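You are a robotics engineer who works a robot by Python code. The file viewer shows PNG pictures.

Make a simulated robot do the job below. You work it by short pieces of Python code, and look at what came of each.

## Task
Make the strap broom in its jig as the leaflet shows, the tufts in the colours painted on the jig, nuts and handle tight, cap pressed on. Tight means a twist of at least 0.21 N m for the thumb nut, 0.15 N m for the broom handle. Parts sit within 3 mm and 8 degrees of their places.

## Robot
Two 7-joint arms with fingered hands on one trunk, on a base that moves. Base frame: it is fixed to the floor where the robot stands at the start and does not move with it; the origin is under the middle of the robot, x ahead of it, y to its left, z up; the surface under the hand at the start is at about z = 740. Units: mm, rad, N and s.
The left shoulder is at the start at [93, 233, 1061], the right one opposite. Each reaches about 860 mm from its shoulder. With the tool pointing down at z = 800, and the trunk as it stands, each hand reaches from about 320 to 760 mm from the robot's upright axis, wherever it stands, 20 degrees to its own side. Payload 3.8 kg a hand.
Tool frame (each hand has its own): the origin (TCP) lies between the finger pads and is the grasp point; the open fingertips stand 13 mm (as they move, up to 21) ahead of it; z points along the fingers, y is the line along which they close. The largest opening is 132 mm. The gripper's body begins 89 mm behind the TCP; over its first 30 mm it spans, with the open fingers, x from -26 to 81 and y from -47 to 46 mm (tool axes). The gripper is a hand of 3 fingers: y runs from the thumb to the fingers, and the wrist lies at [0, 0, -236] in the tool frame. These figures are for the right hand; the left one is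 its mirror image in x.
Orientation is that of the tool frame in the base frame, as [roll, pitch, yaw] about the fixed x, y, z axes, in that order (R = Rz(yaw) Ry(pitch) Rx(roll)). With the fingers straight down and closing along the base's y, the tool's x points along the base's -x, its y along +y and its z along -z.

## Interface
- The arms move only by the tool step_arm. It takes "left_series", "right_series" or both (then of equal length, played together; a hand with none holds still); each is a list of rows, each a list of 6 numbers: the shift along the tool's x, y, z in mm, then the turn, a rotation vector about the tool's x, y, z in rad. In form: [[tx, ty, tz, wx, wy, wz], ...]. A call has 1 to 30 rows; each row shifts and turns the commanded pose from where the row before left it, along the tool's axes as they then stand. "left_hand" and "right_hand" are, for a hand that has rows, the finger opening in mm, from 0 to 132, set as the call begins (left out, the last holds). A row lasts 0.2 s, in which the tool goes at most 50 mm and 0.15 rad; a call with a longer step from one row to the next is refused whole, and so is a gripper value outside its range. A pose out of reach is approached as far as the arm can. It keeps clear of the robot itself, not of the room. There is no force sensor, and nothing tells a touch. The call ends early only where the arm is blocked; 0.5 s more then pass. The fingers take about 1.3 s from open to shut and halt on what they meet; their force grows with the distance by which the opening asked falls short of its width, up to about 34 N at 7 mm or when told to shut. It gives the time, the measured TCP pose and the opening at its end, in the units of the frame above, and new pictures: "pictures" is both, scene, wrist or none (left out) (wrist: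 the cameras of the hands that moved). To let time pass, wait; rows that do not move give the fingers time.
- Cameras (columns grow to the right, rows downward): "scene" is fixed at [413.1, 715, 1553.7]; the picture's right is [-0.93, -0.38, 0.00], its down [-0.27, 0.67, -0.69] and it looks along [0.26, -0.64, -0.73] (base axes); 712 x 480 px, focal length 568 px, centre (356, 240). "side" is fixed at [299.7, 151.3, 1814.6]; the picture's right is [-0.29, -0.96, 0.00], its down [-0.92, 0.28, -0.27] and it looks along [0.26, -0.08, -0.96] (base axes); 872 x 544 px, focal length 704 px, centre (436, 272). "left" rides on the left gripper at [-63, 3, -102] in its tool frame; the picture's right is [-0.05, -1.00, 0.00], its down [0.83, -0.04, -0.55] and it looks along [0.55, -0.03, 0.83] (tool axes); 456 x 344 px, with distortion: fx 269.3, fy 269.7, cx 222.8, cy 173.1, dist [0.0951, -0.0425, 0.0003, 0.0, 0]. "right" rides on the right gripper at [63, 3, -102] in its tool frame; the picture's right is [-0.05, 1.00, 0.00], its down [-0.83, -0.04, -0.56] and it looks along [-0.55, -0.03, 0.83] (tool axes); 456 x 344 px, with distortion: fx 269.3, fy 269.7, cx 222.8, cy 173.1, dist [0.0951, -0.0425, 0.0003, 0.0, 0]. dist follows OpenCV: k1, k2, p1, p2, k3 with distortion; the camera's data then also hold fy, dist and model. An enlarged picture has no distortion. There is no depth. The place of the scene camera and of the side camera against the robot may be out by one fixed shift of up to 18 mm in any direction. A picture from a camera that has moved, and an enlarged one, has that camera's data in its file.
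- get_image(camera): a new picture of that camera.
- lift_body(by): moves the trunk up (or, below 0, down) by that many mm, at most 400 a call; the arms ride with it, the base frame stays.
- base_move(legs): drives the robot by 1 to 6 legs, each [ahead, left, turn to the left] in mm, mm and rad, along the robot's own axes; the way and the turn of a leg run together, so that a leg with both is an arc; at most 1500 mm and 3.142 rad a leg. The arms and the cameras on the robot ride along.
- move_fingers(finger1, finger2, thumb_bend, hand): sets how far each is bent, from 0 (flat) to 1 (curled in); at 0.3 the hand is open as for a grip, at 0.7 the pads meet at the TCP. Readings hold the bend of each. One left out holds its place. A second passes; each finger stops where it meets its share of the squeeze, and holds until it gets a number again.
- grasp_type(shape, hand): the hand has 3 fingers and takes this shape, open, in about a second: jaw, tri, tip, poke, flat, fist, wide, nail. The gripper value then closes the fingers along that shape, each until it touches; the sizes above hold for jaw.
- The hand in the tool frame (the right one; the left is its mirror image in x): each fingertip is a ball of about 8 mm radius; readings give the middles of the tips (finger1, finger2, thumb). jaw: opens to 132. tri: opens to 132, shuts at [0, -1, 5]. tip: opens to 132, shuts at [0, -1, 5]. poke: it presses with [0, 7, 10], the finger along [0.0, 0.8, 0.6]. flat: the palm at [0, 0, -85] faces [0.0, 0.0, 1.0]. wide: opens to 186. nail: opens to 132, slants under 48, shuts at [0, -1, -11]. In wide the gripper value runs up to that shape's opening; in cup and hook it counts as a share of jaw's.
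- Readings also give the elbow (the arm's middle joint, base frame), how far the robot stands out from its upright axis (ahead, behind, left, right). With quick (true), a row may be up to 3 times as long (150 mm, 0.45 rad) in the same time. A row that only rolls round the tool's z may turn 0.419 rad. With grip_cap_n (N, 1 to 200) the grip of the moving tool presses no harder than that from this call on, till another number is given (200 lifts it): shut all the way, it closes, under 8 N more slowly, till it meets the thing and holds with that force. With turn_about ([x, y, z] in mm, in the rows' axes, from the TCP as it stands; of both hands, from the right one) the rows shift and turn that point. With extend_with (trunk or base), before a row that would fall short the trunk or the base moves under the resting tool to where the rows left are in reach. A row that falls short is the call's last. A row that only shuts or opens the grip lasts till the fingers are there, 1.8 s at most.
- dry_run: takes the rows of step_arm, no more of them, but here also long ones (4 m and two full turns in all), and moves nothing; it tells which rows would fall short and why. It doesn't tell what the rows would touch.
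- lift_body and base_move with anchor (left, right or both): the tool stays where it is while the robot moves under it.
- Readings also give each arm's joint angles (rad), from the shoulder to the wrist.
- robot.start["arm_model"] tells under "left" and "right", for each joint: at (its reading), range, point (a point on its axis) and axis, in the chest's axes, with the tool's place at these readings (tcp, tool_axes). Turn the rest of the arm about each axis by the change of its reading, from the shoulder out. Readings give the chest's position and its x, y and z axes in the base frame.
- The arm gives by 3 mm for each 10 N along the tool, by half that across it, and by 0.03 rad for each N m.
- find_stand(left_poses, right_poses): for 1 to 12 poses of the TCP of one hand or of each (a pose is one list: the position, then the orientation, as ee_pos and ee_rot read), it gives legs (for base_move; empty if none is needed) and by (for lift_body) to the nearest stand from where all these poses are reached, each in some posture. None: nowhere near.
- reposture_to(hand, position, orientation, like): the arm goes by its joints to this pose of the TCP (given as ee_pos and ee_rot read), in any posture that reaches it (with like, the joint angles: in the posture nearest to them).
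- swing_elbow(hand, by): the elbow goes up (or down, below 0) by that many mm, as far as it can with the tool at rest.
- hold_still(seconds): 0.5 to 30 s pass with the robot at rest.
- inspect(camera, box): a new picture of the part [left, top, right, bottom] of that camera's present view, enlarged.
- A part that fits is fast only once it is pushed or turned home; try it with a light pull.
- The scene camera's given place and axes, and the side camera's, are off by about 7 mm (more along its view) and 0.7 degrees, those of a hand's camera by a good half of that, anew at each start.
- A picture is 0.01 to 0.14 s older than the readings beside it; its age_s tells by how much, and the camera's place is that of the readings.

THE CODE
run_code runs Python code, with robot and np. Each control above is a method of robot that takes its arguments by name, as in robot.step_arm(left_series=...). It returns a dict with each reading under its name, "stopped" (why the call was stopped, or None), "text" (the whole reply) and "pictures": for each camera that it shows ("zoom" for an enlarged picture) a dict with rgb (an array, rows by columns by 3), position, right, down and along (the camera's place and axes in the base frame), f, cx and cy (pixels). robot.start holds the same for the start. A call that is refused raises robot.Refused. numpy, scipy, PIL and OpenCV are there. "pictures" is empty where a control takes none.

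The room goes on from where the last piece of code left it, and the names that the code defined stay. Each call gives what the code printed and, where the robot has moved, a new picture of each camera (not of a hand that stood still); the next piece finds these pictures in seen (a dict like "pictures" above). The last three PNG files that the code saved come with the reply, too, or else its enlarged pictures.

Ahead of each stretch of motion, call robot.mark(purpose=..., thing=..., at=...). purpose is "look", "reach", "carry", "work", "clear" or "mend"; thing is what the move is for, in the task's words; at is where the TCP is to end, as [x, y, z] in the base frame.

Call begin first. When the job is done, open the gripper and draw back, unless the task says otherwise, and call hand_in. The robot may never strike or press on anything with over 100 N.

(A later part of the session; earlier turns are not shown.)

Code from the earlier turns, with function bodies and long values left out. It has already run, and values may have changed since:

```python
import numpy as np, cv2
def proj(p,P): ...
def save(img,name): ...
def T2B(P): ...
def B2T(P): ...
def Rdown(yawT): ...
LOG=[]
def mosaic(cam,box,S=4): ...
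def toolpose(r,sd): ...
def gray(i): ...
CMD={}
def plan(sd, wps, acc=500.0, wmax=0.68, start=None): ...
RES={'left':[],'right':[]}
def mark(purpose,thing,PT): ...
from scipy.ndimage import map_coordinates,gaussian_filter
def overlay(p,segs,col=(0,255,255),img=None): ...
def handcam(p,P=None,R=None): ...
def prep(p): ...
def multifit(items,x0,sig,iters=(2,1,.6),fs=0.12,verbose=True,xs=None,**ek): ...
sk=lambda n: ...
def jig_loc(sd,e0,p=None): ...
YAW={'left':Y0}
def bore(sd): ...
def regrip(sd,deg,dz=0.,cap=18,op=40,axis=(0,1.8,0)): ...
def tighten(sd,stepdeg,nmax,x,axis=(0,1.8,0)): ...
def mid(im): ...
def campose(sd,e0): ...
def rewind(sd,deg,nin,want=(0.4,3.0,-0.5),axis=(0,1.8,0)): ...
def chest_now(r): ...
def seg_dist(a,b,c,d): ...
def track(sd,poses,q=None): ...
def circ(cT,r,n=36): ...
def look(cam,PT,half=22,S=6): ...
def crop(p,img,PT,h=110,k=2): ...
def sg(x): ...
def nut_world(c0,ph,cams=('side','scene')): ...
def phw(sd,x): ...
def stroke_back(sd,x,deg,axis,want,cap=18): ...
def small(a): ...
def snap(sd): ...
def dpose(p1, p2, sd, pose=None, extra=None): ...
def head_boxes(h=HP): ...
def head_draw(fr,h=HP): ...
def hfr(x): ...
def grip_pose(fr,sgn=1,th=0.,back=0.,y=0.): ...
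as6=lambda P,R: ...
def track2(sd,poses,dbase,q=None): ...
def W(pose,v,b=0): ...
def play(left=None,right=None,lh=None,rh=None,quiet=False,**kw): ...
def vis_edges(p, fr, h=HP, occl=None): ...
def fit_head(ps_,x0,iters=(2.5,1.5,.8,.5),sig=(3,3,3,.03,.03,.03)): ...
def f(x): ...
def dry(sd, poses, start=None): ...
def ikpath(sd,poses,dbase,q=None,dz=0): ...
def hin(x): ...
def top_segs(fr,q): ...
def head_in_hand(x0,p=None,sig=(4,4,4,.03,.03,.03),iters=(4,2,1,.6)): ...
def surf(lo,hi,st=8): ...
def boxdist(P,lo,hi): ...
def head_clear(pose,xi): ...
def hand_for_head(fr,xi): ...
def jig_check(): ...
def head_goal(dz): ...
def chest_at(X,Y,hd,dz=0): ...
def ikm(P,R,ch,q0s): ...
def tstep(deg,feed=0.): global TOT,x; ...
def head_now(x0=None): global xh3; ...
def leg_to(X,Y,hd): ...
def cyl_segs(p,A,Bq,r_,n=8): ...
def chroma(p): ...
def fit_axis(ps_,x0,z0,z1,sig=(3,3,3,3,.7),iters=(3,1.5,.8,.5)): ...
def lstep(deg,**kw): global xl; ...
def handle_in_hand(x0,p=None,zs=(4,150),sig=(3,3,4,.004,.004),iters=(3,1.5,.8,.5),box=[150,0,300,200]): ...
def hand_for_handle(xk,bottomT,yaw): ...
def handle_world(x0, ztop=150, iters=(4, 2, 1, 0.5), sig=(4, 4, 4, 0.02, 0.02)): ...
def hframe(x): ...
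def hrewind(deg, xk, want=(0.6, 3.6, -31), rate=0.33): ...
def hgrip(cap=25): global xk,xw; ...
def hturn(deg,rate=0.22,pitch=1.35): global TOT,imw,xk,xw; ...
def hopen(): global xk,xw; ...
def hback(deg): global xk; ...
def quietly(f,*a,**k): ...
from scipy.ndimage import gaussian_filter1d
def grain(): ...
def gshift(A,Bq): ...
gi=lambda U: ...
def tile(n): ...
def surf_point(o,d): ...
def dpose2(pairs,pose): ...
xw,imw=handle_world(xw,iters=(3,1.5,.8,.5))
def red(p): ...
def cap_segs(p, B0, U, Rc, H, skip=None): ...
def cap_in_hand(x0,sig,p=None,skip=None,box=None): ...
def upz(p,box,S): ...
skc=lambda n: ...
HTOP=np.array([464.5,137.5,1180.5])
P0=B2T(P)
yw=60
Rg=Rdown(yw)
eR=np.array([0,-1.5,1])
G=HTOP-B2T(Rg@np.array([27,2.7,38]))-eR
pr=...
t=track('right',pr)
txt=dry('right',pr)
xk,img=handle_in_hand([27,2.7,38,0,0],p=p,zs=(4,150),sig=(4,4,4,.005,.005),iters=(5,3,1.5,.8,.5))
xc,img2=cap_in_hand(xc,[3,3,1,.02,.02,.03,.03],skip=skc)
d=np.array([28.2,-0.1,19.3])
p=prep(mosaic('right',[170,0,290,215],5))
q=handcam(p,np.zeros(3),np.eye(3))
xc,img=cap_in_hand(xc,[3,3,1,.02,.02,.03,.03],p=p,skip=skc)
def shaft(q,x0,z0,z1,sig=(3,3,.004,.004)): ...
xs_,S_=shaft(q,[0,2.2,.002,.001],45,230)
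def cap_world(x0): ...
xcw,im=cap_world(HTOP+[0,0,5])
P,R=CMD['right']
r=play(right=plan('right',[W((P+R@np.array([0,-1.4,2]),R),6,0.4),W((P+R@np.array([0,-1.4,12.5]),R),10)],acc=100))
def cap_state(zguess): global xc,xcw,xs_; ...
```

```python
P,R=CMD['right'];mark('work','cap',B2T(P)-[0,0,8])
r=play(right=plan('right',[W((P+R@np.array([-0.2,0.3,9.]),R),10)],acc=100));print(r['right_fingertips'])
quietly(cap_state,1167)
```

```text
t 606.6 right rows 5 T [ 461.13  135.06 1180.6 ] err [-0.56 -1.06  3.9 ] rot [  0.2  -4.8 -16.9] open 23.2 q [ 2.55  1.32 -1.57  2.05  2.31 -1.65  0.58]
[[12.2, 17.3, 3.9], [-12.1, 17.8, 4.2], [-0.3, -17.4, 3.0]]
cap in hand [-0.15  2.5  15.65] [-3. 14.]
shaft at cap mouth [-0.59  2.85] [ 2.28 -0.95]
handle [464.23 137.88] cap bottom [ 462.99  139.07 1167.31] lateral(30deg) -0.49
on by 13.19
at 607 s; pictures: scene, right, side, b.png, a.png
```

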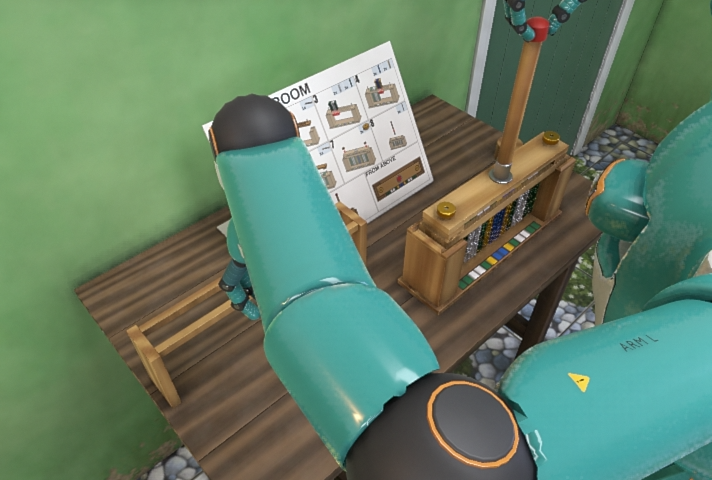

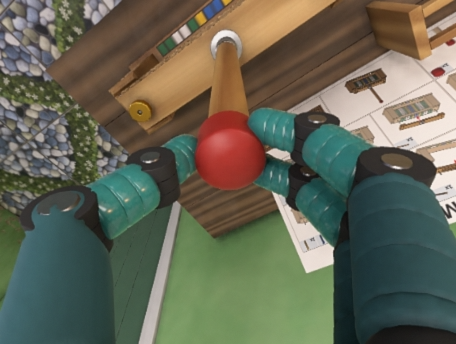

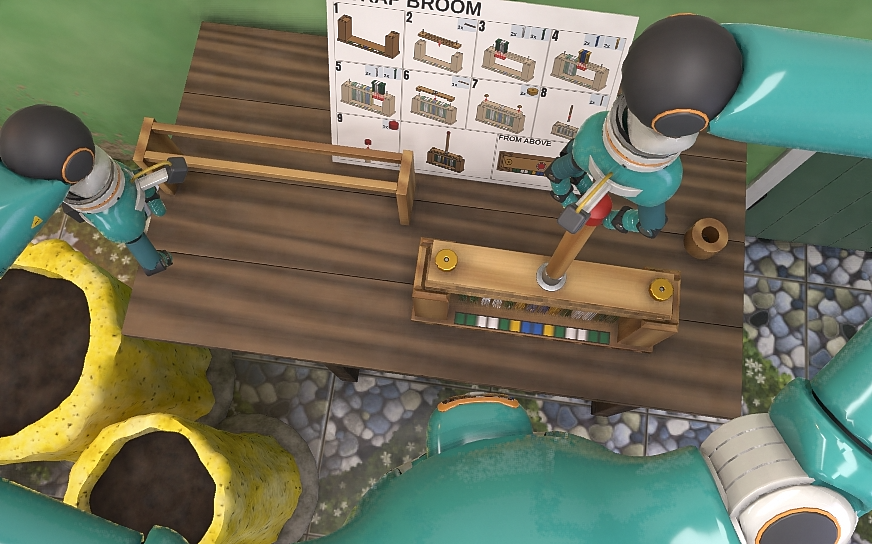

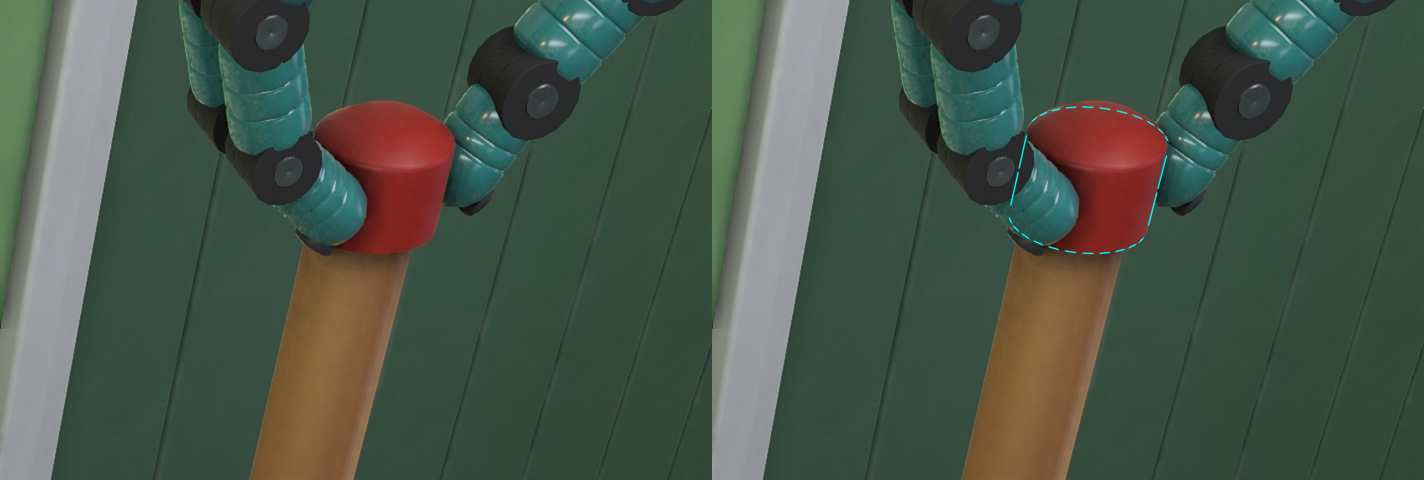

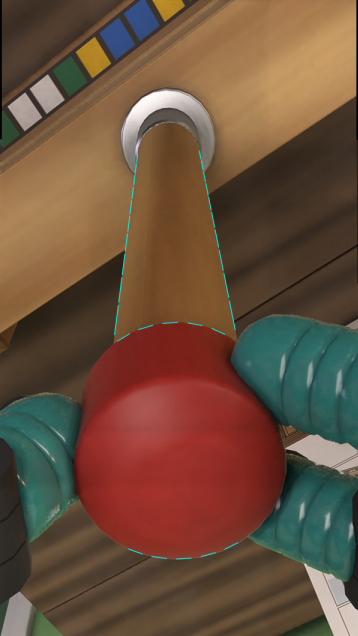

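```python
P,R=CMD['right']
r=play(right=plan('right',[W((P+R@np.array([0,0,5.]),R),8)],acc=100));print(r['right_fingertips'])
quietly(cap_state,1166.5)
```

```text
t 607.6 right rows 4 T [ 461.18  135.42 1179.6 ] err [-0.5 -0.7  7.9] rot [  4.5  -7.3 -13.9] open 24.0 q [ 2.55  1.32 -1.57  2.05  2.31 -1.64  0.58]
[[12.2, 17.3, 3.9], [-12.1, 17.8, 4.2], [-0.3, -17.4, 3.0]]
cap in hand [-0.22  2.16 14.7 ] [-7. 12.]
shaft at cap mouth [-0.62  2.37] [ 2.2  -6.68]
handle [464.17 137.86] cap bottom [ 463.13  138.68 1166.96] lateral(30deg) -0.5
on by 13.54
at 608 s; pictures: scene, side, b.png, a.png
```

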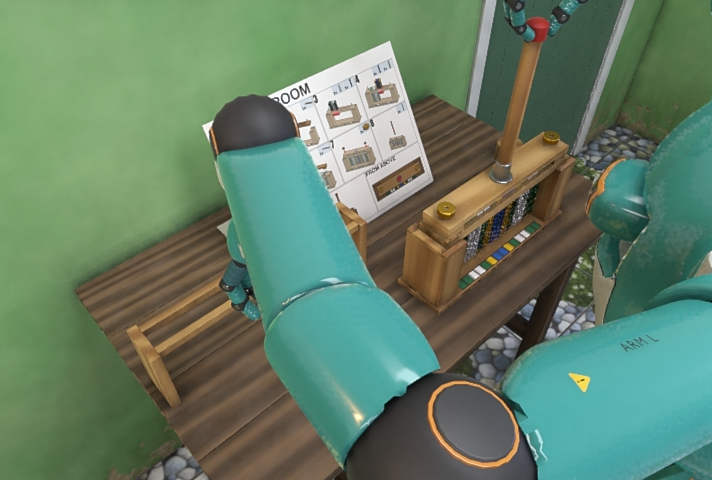

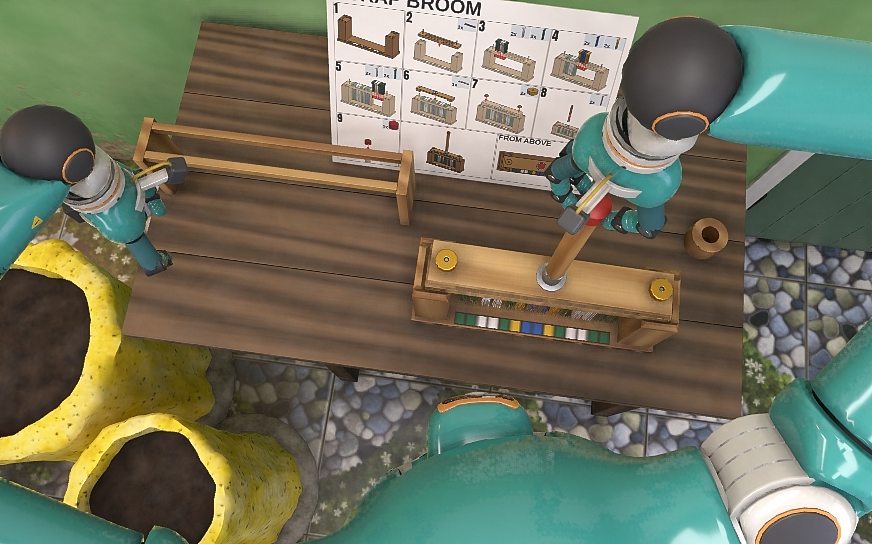

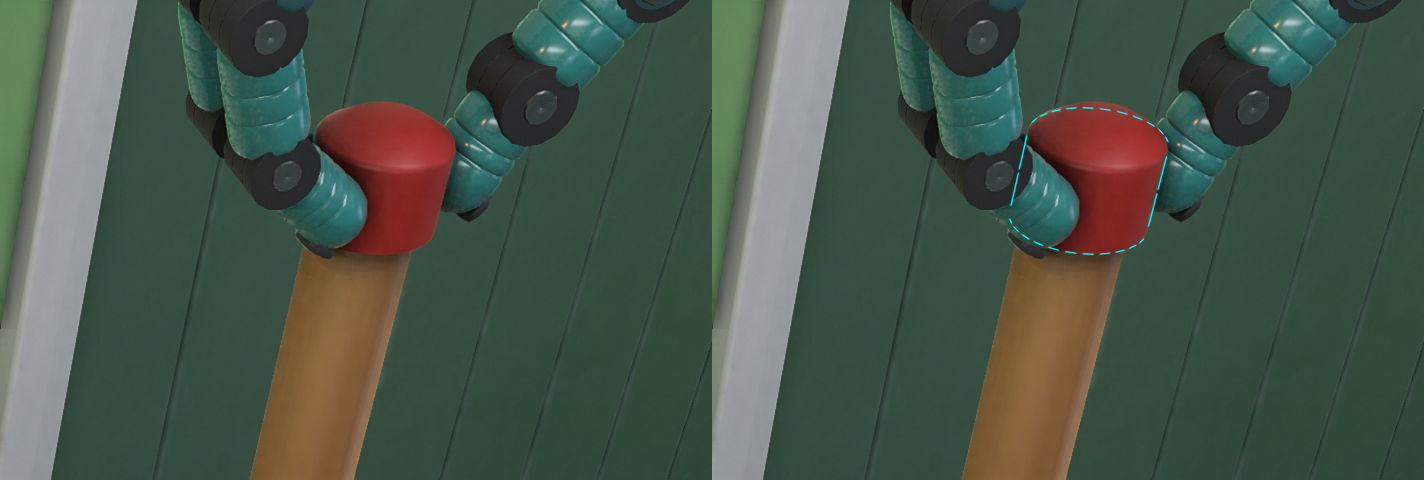

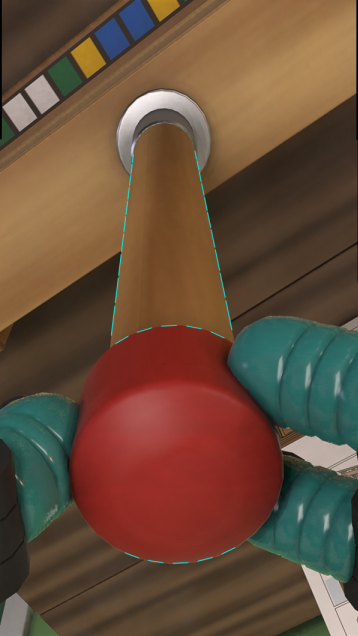

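```python
p=mosaic('right',[195,105,265,150],6);q=handcam(p,np.zeros(3),np.eye(3))
U=np.array([xc[5],xc[6],-1.]);a=np.radians(np.arange(-60,25,.25));h=np.arange(22,-2,-.05)
X=xc[:3]+h[:,None,None]*U+15.5*np.stack([np.cos(a),np.sin(a),0*a],1)[None]
uv=proj(q,X.reshape(-1,3))-.5;g_=gray(p['rgb']).astype(float);Uw=map_coordinates(g_,[uv[:,1],uv[:,0]],order=1).reshape(len(h),-1)
V=Uw-gaussian_filter1d(Uw,14,axis=0);im=np.repeat(np.clip(128+V*25,0,255).astype(np.uint8)[...,None],3,2)
for z in range(0,22,2): cv2.putText(im,str(z),(2,int((22-z)*20)+4),0,.4,(0,255,255),1)
pr_=V.mean(1);sel=(h>8)&(h<17.5);print('seam at',h[sel][np.argmin(pr_[sel])])
lf=mosaic('side',[335,120,480,180],6)['rgb']
save(im,'a.png');save(lf,'b.png')
```

```text
seam at 13.949999999999886
at 608 s; pictures: a.png, b.png
```

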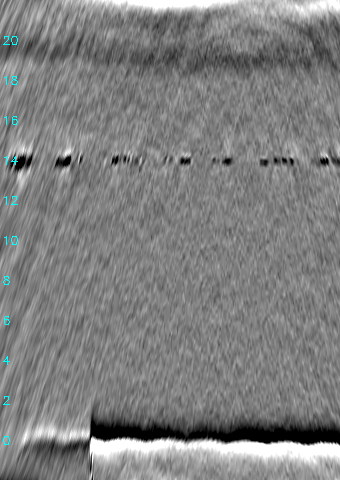

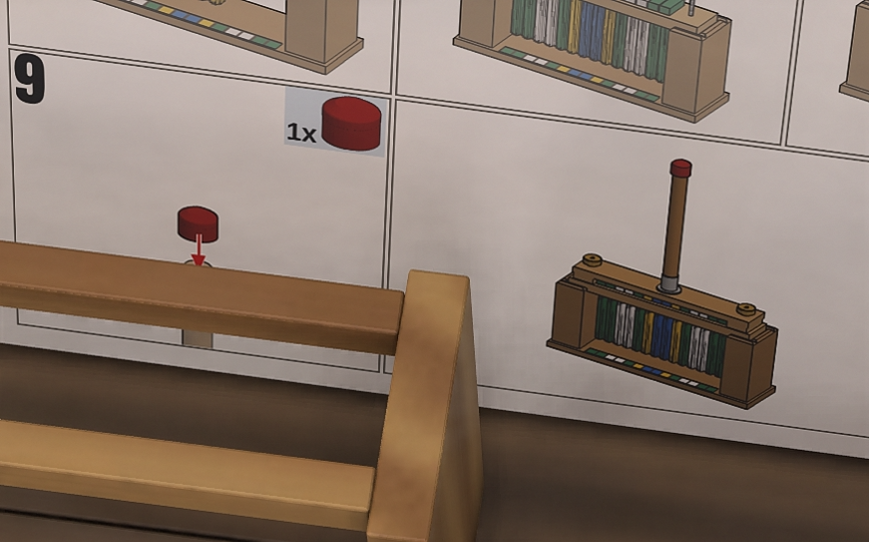

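```python
P,R=CMD['right']
r=play(right=plan('right',[W((P+R@np.array([0,0,-11.]),R),12)],acc=100));print(r['right_fingertips'])
quietly(cap_state,1167.5);xw2,imw=quietly(handle_world,xw,iters=(3,1.5,.8,.5));print(xw2[:3]-xw[:3])
```

```text
t 609.2 right rows 6 T [ 461.21  134.66 1185.  ] err [-0.48 -1.47  2.3 ] rot [ -0.7  -4.3 -15.9] open 24.0 q [ 2.55  1.32 -1.57  2.04  2.32 -1.66  0.58]
[[12.2, 17.3, 3.9], [-12.1, 17.8, 4.2], [-0.3, -19.1, 3.1]]
cap in hand [-0.13  2.1  15.5 ] [ 0. 11.]
shaft at cap mouth [-0.22  2.76] [2.47 0.09]
handle [463.78 137.64] cap bottom [ 462.87  137.94 1168.47] lateral(30deg) -0.64
on by 12.03
handle bottom - stud top [ -0.33  -0.03 -14.63] lean mrad [-1.4  0.2]
[-0.21 -0.27  0.02]
at 609 s; pictures: scene, right, side, b.png, a.png
```

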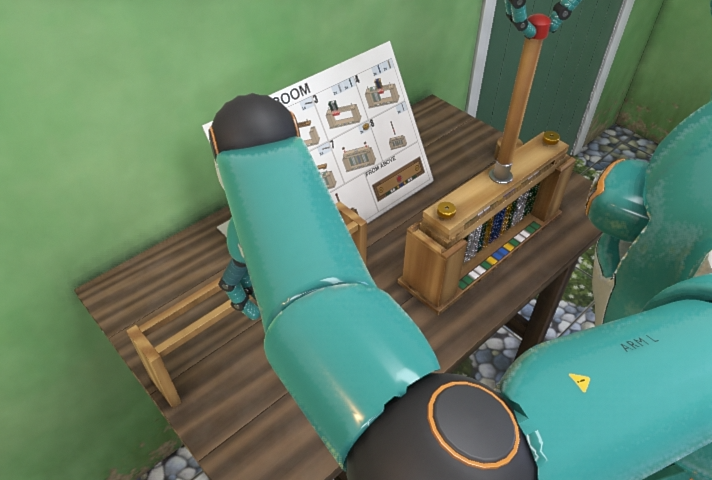

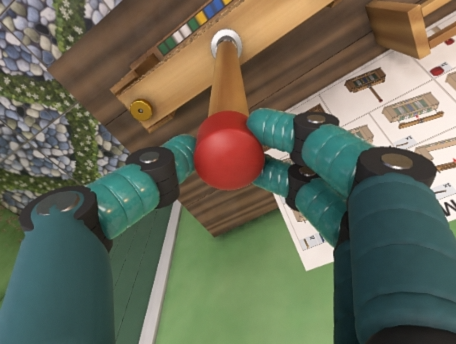

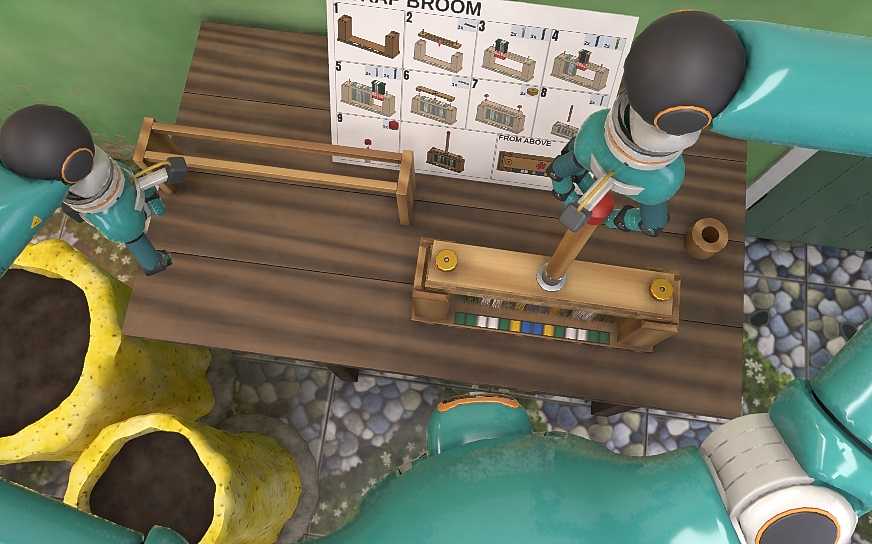

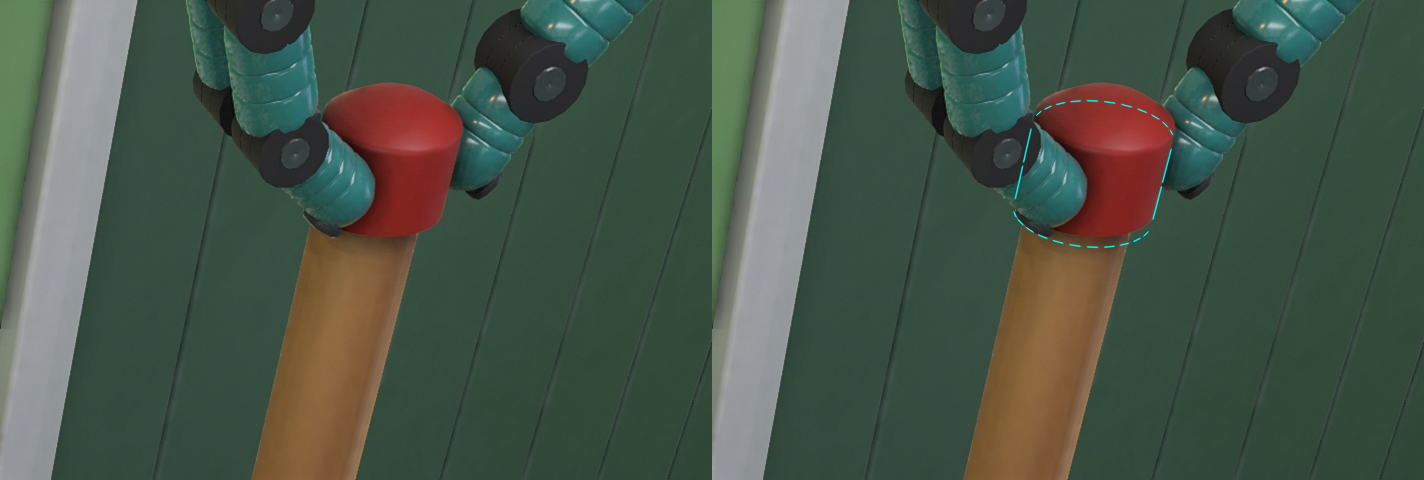

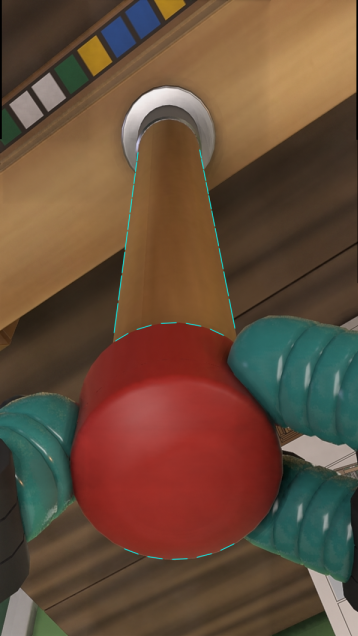

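```python
def cap_depth(zg):
    p=look('scene',HTOP-[0,0,12],30);pr_=red(p);pcx=chroma(p)
    xh_=multifit([lambda x:(pcx,cyl_segs(p,T2B([x[0],x[1],1120]),T2B([x[0],x[1],1158]),12.03,4))],HTOP[:2],[1,.2],iters=(2,1,.5),thr=4,verbose=False)
    def sgc(x):
        B0=T2B([xh_[0]+x[1]*.87,xh_[1]+x[1]*.5,x[0]]);v=p['position']-B0;a0=np.arctan2(v[1],v[0]);S=[]
        for a in a0+np.linspace(-.15,1.2,10):
            n=np.array([np.cos(a),np.sin(a),0]);t=np.array([-n[1],n[0],0]);c=B0+15.5*n;S.append((c-t,c+t,np.array([0,0,1.]),1))
        return pr_,S+cyl_segs(p,B0+[0,0,1],B0+[0,0,7],15.5,1)[:1]
    x=multifit([sgc],[zg,0],[6,.5],iters=(6,3,1.5,.8),thr=6,step=1,verbose=False)
    print('cap on by %.2f, lateral %.2f, handle at'%(HTOP[2]-x[0],x[1]),xh_);return overlay(p,sgc(x)[1])[40:330,220:560]
ims=[cap_depth(1170)]
P,R=CMD['right']
r=play(right=plan('right',[W((P+R@np.array([0,0,8.]),R),15,1),W((P+R@np.array([0,0,16.5]),R),8)],acc=100));print(r['right_fingertips'])
ims.append(cap_depth(1166.5))
xc,img=cap_in_hand(xc,[3,3,3,.02,.02,.03,.03],skip=skc);print(xc);save(np.hstack(ims),'a.png');save(img,'b.png')
```

```text
cap on by 9.99, lateral -0.57, handle at [463.86 137.51]
t 611.1 right rows 9 T [ 462.16  134.99 1178.8 ] err [ 0.47 -1.13 12.6 ] rot [  7.  -11.  -14.8] open 24.4 q [ 2.54  1.33 -1.56  2.06  2.3  -1.64  0.58]
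[[12.2, 17.3, 3.9], [-12.1, 17.8, 4.2], [0.4, -17.5, 2.5]]
cap on by 14.47, lateral -0.60, handle at [464.2  137.52]
fit [(20, 0.015)]
[-0.19  2.38 13.68 15.51 19.52  0.    0.01]
at 611 s; pictures: scene, right, side, a.png, b.png
```

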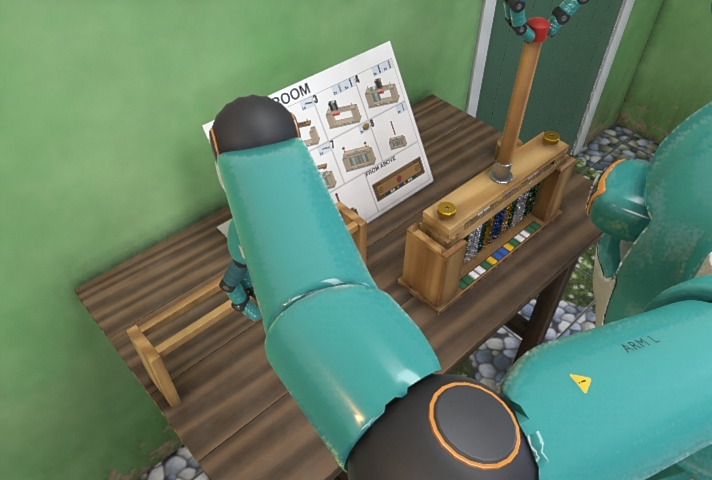

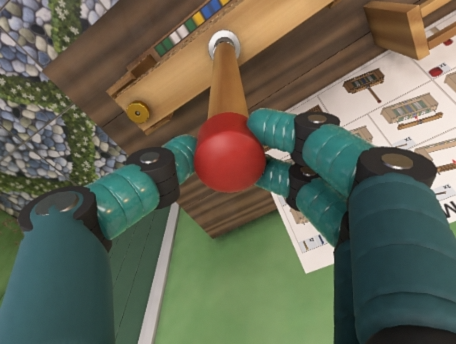

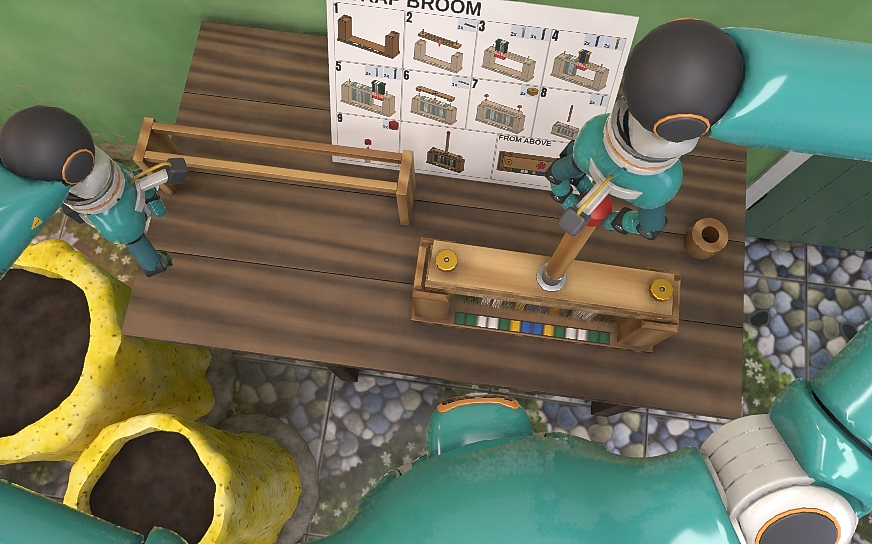

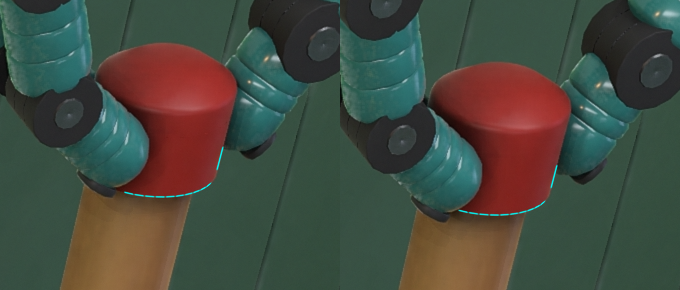

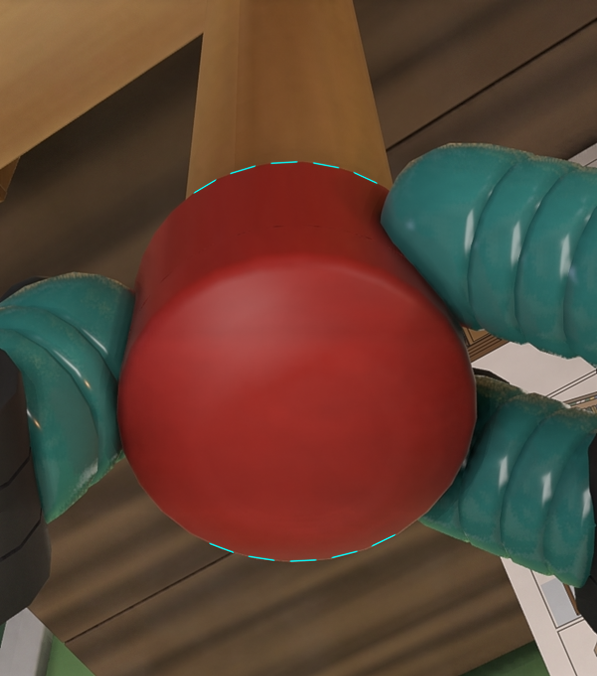

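```python
P,R=CMD['right'];print(P[2]);G=np.r_[P[:2],1179.6]
r=play(right=plan('right',[W((G-[0,0,3],R),12,.5),W((G,R),4)],acc=60));print(r['right_fingertips'])
ims.append(cap_depth(1166.5))
xc,img=cap_in_hand(xc,[3,3,3,.02,.02,.03,.03],skip=skc);print(xc);save(np.hstack(ims),'a.png')
xw2,imw=quietly(handle_world,xw,iters=(3,1.5,.8,.5))
```

```text
1166.2
t 613.1 right rows 9 T [ 461.24  134.12 1181.5 ] err [-0.44 -2.    1.9 ] rot [ -2.4  -0.9 -14.9] open 24.6 q [ 2.54  1.32 -1.56  2.05  2.31 -1.66  0.59]
[[12.2, 17.3, 3.9], [-12.1, 17.8, 4.2], [0.4, -17.5, 2.5]]
cap on by 13.94, lateral -0.21, handle at [464.03 137.51]
fit [(20, 0.011)]
[-0.17  2.54 15.32 15.5  19.52  0.    0.01]
handle bottom - stud top [ -0.32  -0.01 -14.62] lean mrad [-0.7  0.1]
at 613 s; pictures: scene, side, a.png
```

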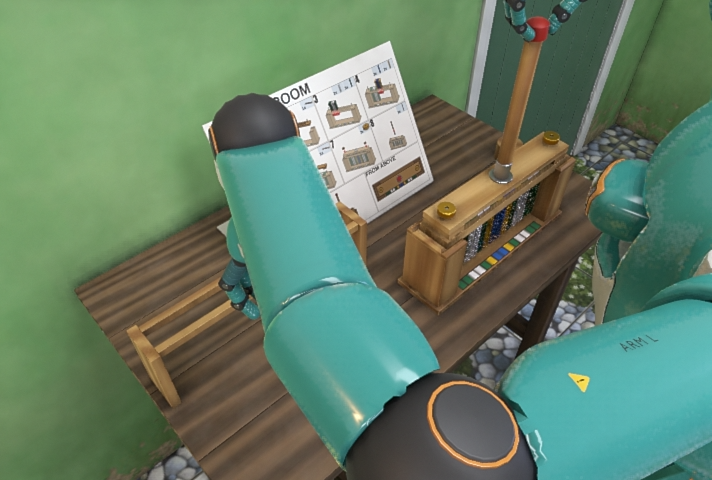

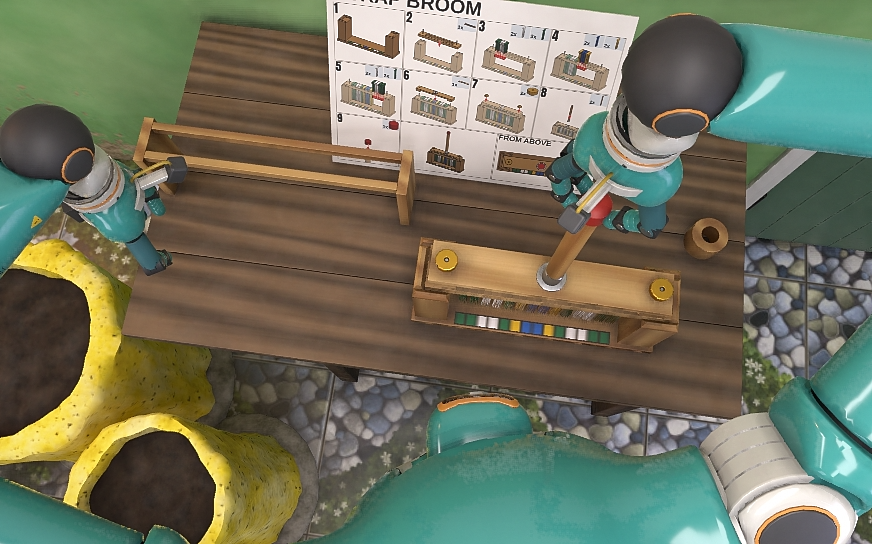

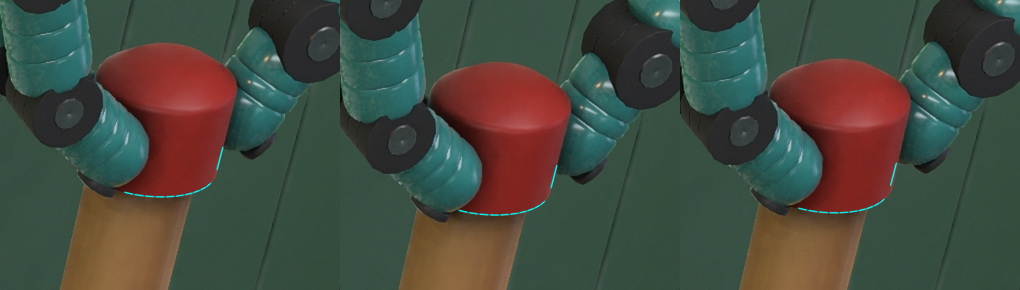

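```python
P,R=CMD['right']
r=play(right=plan('right',[W((P+[0,0,1.1],R),3)],acc=60));print(r['right_fingertips'])
ims.append(cap_depth(1166.5))
xc,img=cap_in_hand(xc,[3,3,3,.02,.02,.03,.03],skip=skc);print(xc);save(np.hstack(ims[1:]),'a.png')
xw2,imw=quietly(handle_world,xw,iters=(3,1.5,.8,.5))
```

```text
t 613.8 right rows 3 T [ 461.61  134.51 1181.7 ] err [-0.08 -1.61  1.  ] rot [ -2.4  -0.9 -14.9] open 24.6 q [ 2.54  1.32 -1.55  2.04  2.31 -1.66  0.58]
[[12.2, 17.3, 3.9], [-12.1, 17.8, 4.2], [0.4, -17.5, 2.5]]
cap on by 12.28, lateral -0.18, handle at [464.07 137.51]
fit [(20, 0.012)]
[-0.18  2.52 15.32 15.5  19.52  0.01  0.01]
handle bottom - stud top [ -0.32  -0.02 -14.63] lean mrad [-0.6  0.3]
at 614 s; pictures: scene, side, a.png
```

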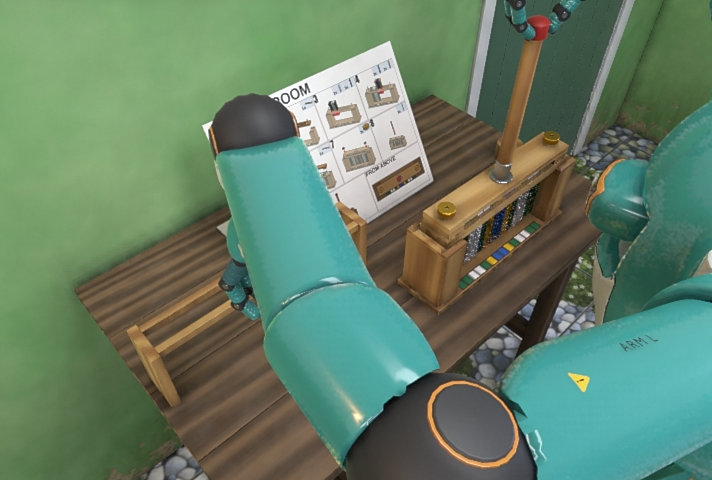

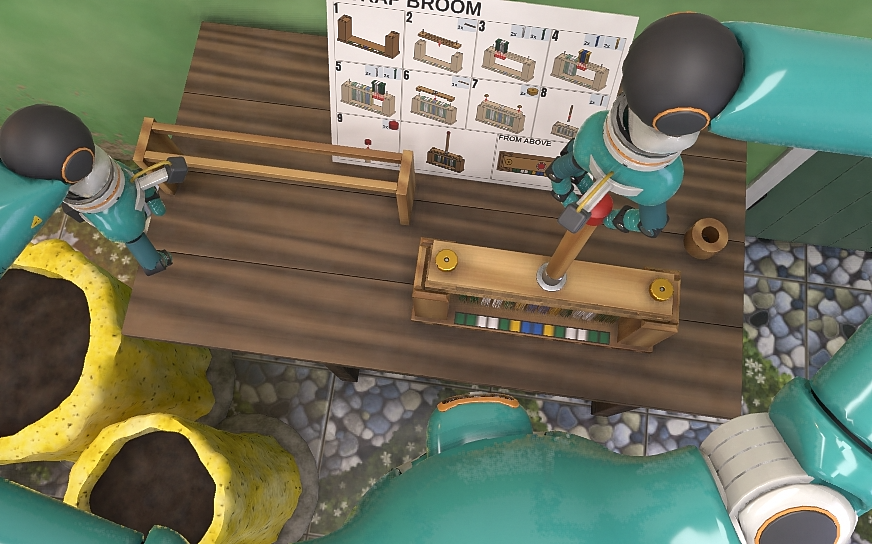

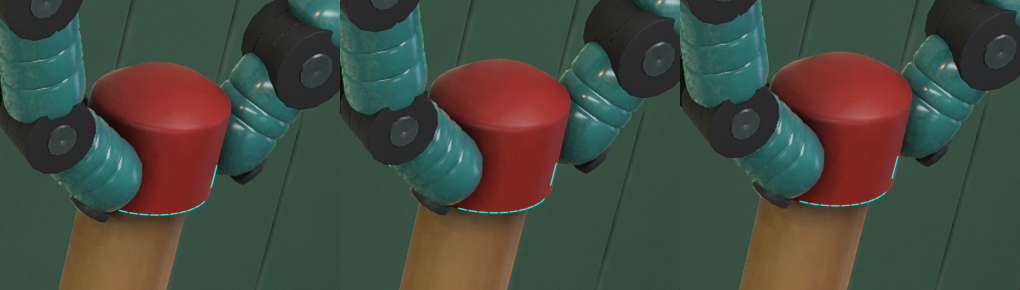

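```python
ims=[]
for k in range(4):
    P,R=CMD['right']
    r=play(right=[(P-[0,0,.5],R),(P-[0,0,1.0],R)],quiet=True)
    print('CMD z %.1f'%CMD['right'][0][2],'read',r['right_ee_pos'][2],end=' ');ims.append(cap_depth(1167.5))
    xc,img=quietly(cap_in_hand,xc,[3,3,3,.02,.02,.03,.03],skip=skc);print('   in hand',xc[:3])
save(np.hstack(ims),'a.png')
```

```text
CMD z 1179.7 read 1182.8 cap on by 13.31, lateral 0.03, handle at [464.25 137.52]

   in hand [-0.18  2.49 15.3 ]
CMD z 1178.7 read 1180.8 cap on by 14.05, lateral 0.15, handle at [464.25 137.52]

   in hand [-0.18  2.49 15.25]
CMD z 1177.7 read 1180.7 cap on by 14.09, lateral 0.16, handle at [464.21 137.52]

   in hand [-0.18  2.49 15.16]
CMD z 1176.7 read 1180.4 cap on by 14.22, lateral 0.19, handle at [464.23 137.52]

   in hand [-0.19  2.5  14.96]
at 616 s; pictures: scene, side, a.png
```

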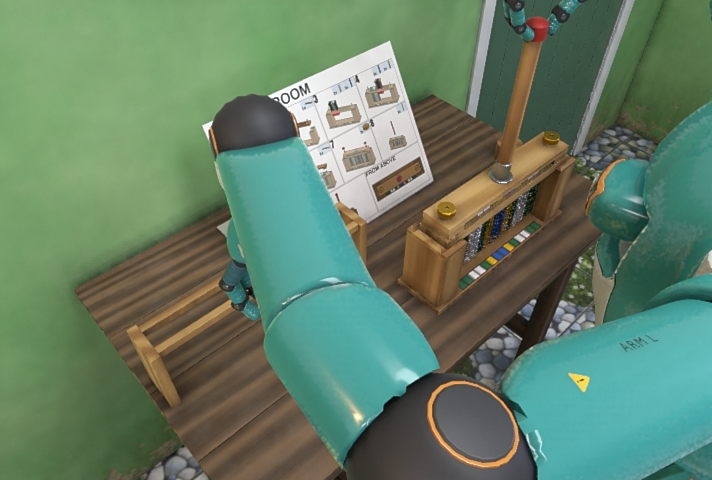

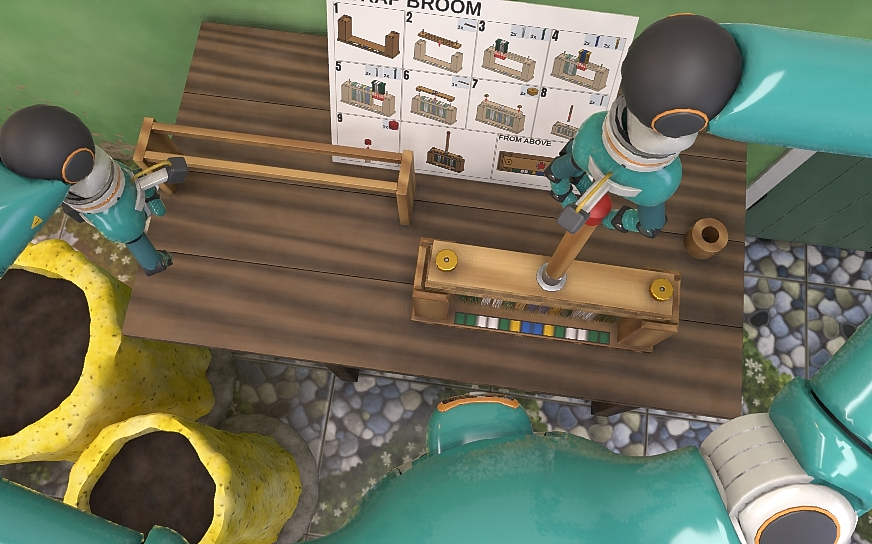

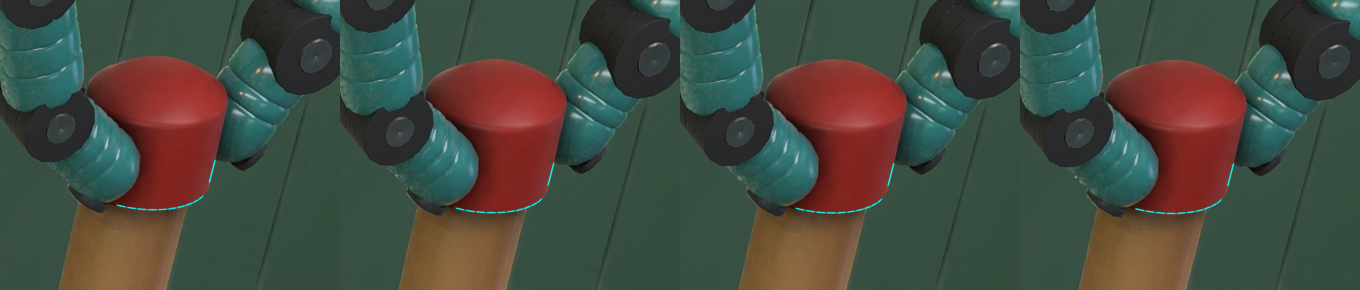

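```python
import inspect as _i
print(CMD['right'])
print(B2T(CMD['right'][0]))
im=cap_depth(1166.5)
save(im,'a.png')
r=robot.get_image(camera='scene'); save(r['pictures']['scene']['rgb'],'b.png')
print(r['text'])
```

```text
(array([ 475.75,  -73.08, 1176.7 ]), array([[-0.57,  0.82,  0.  ],
       [ 0.82,  0.57,  0.  ],
       [ 0.  ,  0.  , -1.  ]]))
[ 461.68  136.12 1176.7 ]
cap on by 14.22, lateral 0.19, handle at [464.23 137.52]
taken
at 616 s; pictures: a.png, b.png
```

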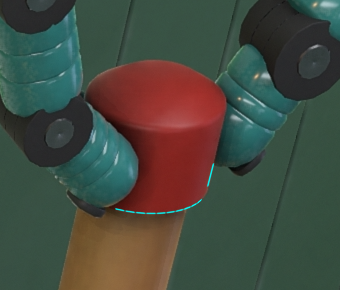

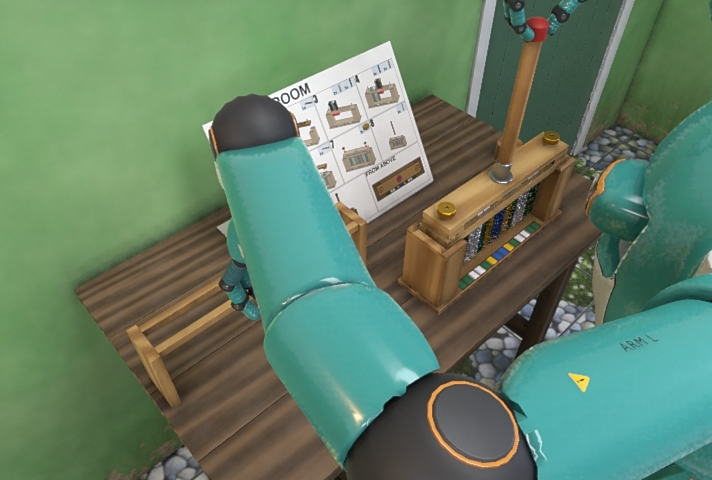

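```python
z=robot.inspect(camera='scene',box=[350,55,435,205])
save(z['pictures']['zoom']['rgb'],'a.png')
z=robot.inspect(camera='scene',box=[365,105,425,160])
save(z['pictures']['zoom']['rgb'],'b.png')
for r in LOG[-32:]:
    try:
        P,R=toolpose(r,'right'); print(r['t'],B2T(P).round(2),r['right_opening'],r['stopped'])
    except Exception as e: print('x',e)
print(np.array(RES['right'][-30:]).round(2))
```

```text
546.7 [ 464.7   138.28 1150.5 ] 16.3 None
552.5 [ 462.19  139.87 1149.7 ] 15.8 None
553.9 [ 463.    138.37 1149.  ] 50.4 None
557.9 [ 464.36  139.23 1150.2 ] 50.6 None
559.8 [ 465.58  139.69 1149.2 ] 16.7 None
566.2 [ 461.38  139.93 1145.7 ] 14.9 None
568.2 [ 461.48  140.42 1146.6 ] 50.0 None
572.2 [ 464.43  140.04 1148.1 ] 50.0 None
574.2 [ 464.66  140.25 1147.6 ] 15.5 None
577.8 [ 463.55  133.66 1146.4 ] 15.4 None
579.2 [ 462.28  134.72 1147.7 ] 15.1 None
580.6 [ 462.66  133.46 1146.4 ] 50.6 None
582.0 [ 461.24  134.12 1147.2 ] 50.0 None
584.7 [ 461.02  134.13 1147.4 ] 16.4 None
586.3 [ 461.75  134.69 1147.4 ] 16.0 None
588.3 [ 461.66  134.87 1147.9 ] 52.0 None
594.0 [806.04 -54.26 797.8 ] 51.9 None
595.6 [808.35 -49.53 756.  ] 51.9 None
597.5 [808.35 -49.75 756.3 ] 23.4 None
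601.8 [ 487.01  121.59 1220.2 ] 23.0 None
603.3 [ 463.26  136.17 1200.  ] 23.1 None
605.2 [ 460.91  135.07 1187.1 ] 23.1 None
606.6 [ 461.13  135.06 1180.6 ] 23.2 None
607.6 [ 461.18  135.42 1179.6 ] 24.0 None
609.2 [ 461.21  134.66 1185.  ] 24.0 None
611.1 [ 462.16  134.99 1178.8 ] 24.4 None
613.1 [ 461.24  134.12 1181.5 ] 24.6 None
613.8 [ 461.61  134.51 1181.7 ] 24.6 None
614.6 [ 462.69  134.8  1182.8 ] 24.6 None
615.2 [ 461.82  134.06 1180.8 ] 24.6 None
615.7 [ 461.73  134.02 1180.7 ] 24.6 None
616.3 [ 461.69  134.11 1180.4 ] 24.6 None
[[  0.31  -1.54   2.93  -5.57   0.73  -7.51]
 [  0.18  -1.45   3.37  -2.55  -4.35  -3.38]
 [  1.4   -0.99   2.37  -0.59  -4.7   -8.37]
 [ -0.71  -0.7    0.2   -4.41  -2.21  -7.53]
 [ -0.6   -0.21   1.1   -3.92  -3.08  -7.53]
 [ -0.96  -0.25   0.66  -4.31  -0.48  -8.39]
 [ -0.73  -0.04   0.16  -4.13   0.51 -13.39]
 [ -0.58   0.25  -0.31   0.08   1.24  -2.23]
 [ -0.16   0.68   1.08   4.59  -4.17  -7.66]
 [  0.22  -0.59  -0.22  -0.8   -2.81 -12.64]
 [  0.14  -2.05   0.58  -3.24   1.49 -15.23]
 [ -0.08  -2.05   0.78  -3.41   2.47 -10.22]
 [  0.36  -1.64   0.78  -4.01  -4.11   4.74]
 [  0.28  -1.46   1.28  -2.01  -3.13  -5.26]
 [ -1.06  -6.26   3.6   -5.26   2.01 -10.31]
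 [ -1.02  -7.5    2.11  -5.26   2.01 -10.31]
 [ -1.02  -7.73   2.41  -5.26   2.01 -10.31]
 [  0.48  -1.57   2.7   -1.52  -3.75 -16.87]
 [  1.2   -1.     1.8   -2.54  -3.15 -16.87]
 [ -0.46  -0.9    1.4   -1.52  -3.75 -16.87]
 [ -0.56  -1.06   3.9    0.21  -4.76 -16.86]
 [ -0.5   -0.7    7.9    4.53  -7.29 -13.85]
 [ -0.48  -1.47   2.3   -0.65  -4.26 -15.87]
 [  0.47  -1.13  12.6    6.96 -11.04 -14.83]
 [ -0.44  -2.     1.9   -2.39  -0.92 -14.87]
 [ -0.08  -1.61   1.    -2.39  -0.92 -14.87]
 [  1.    -1.32   3.1   -2.39  -0.92 -14.87]
 [  0.14  -2.06   2.1   -2.39  -0.92 -14.87]
 [  0.05  -2.1    3.    -2.39  -0.92 -14.87]
 [  0.    -2.01   3.7   -0.5   -2.02 -14.87]]
at 616 s; pictures: a.png, b.png
```

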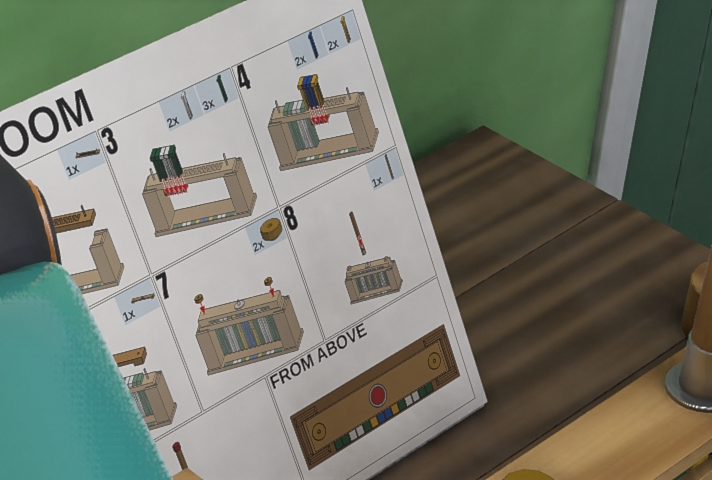

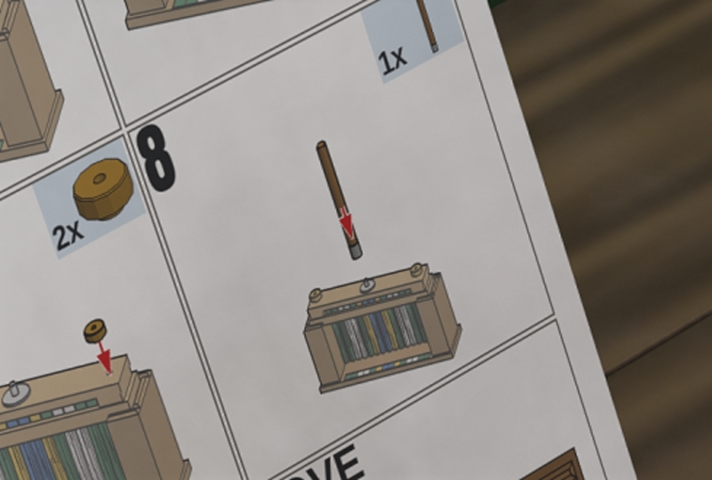

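```python
P0=B2T(CMD['right'][0]);R0c=CMD['right'][1]
tgt=np.array([P0[0],P0[1],1160.5])
mark('work','cap',tgt)
seq=plan('right',[(tgt,R0c,25,0)])
r=play(right=seq+[seq[-1]]*2)
im=cap_depth(1166.0);save(im,'a.png')
out=cap_in_hand(xc,[3,3,3,.02,.02,.03,.03],skip=skc);print(out if not isinstance(out,tuple) else out[0])
print(handle_world(xw,iters=(3,1.5,.8,.5)) is None)
```

```text
t 617.6 right rows 6 T [ 462.53  135.83 1176.9 ] err [ 0.85 -0.29 16.4 ] rot [ 13.5 -13.7 -15.8] open 26.7 q [ 2.53  1.33 -1.57  2.06  2.29 -1.62  0.58]
cap on by 14.68, lateral 0.26, handle at [464.23 137.52]
fit [(20, 0.016)]
[-0.26  2.57 11.85 15.51 19.52  0.01  0.02]
fit [(92, 0.036), (40, 0.063), (86, 0.064), (38, 0.042)]
handle bottom - stud top [ -0.33  -0.01 -14.68] lean mrad [-0.6  1.8]
False
at 618 s; pictures: scene, right, side, a.png
```

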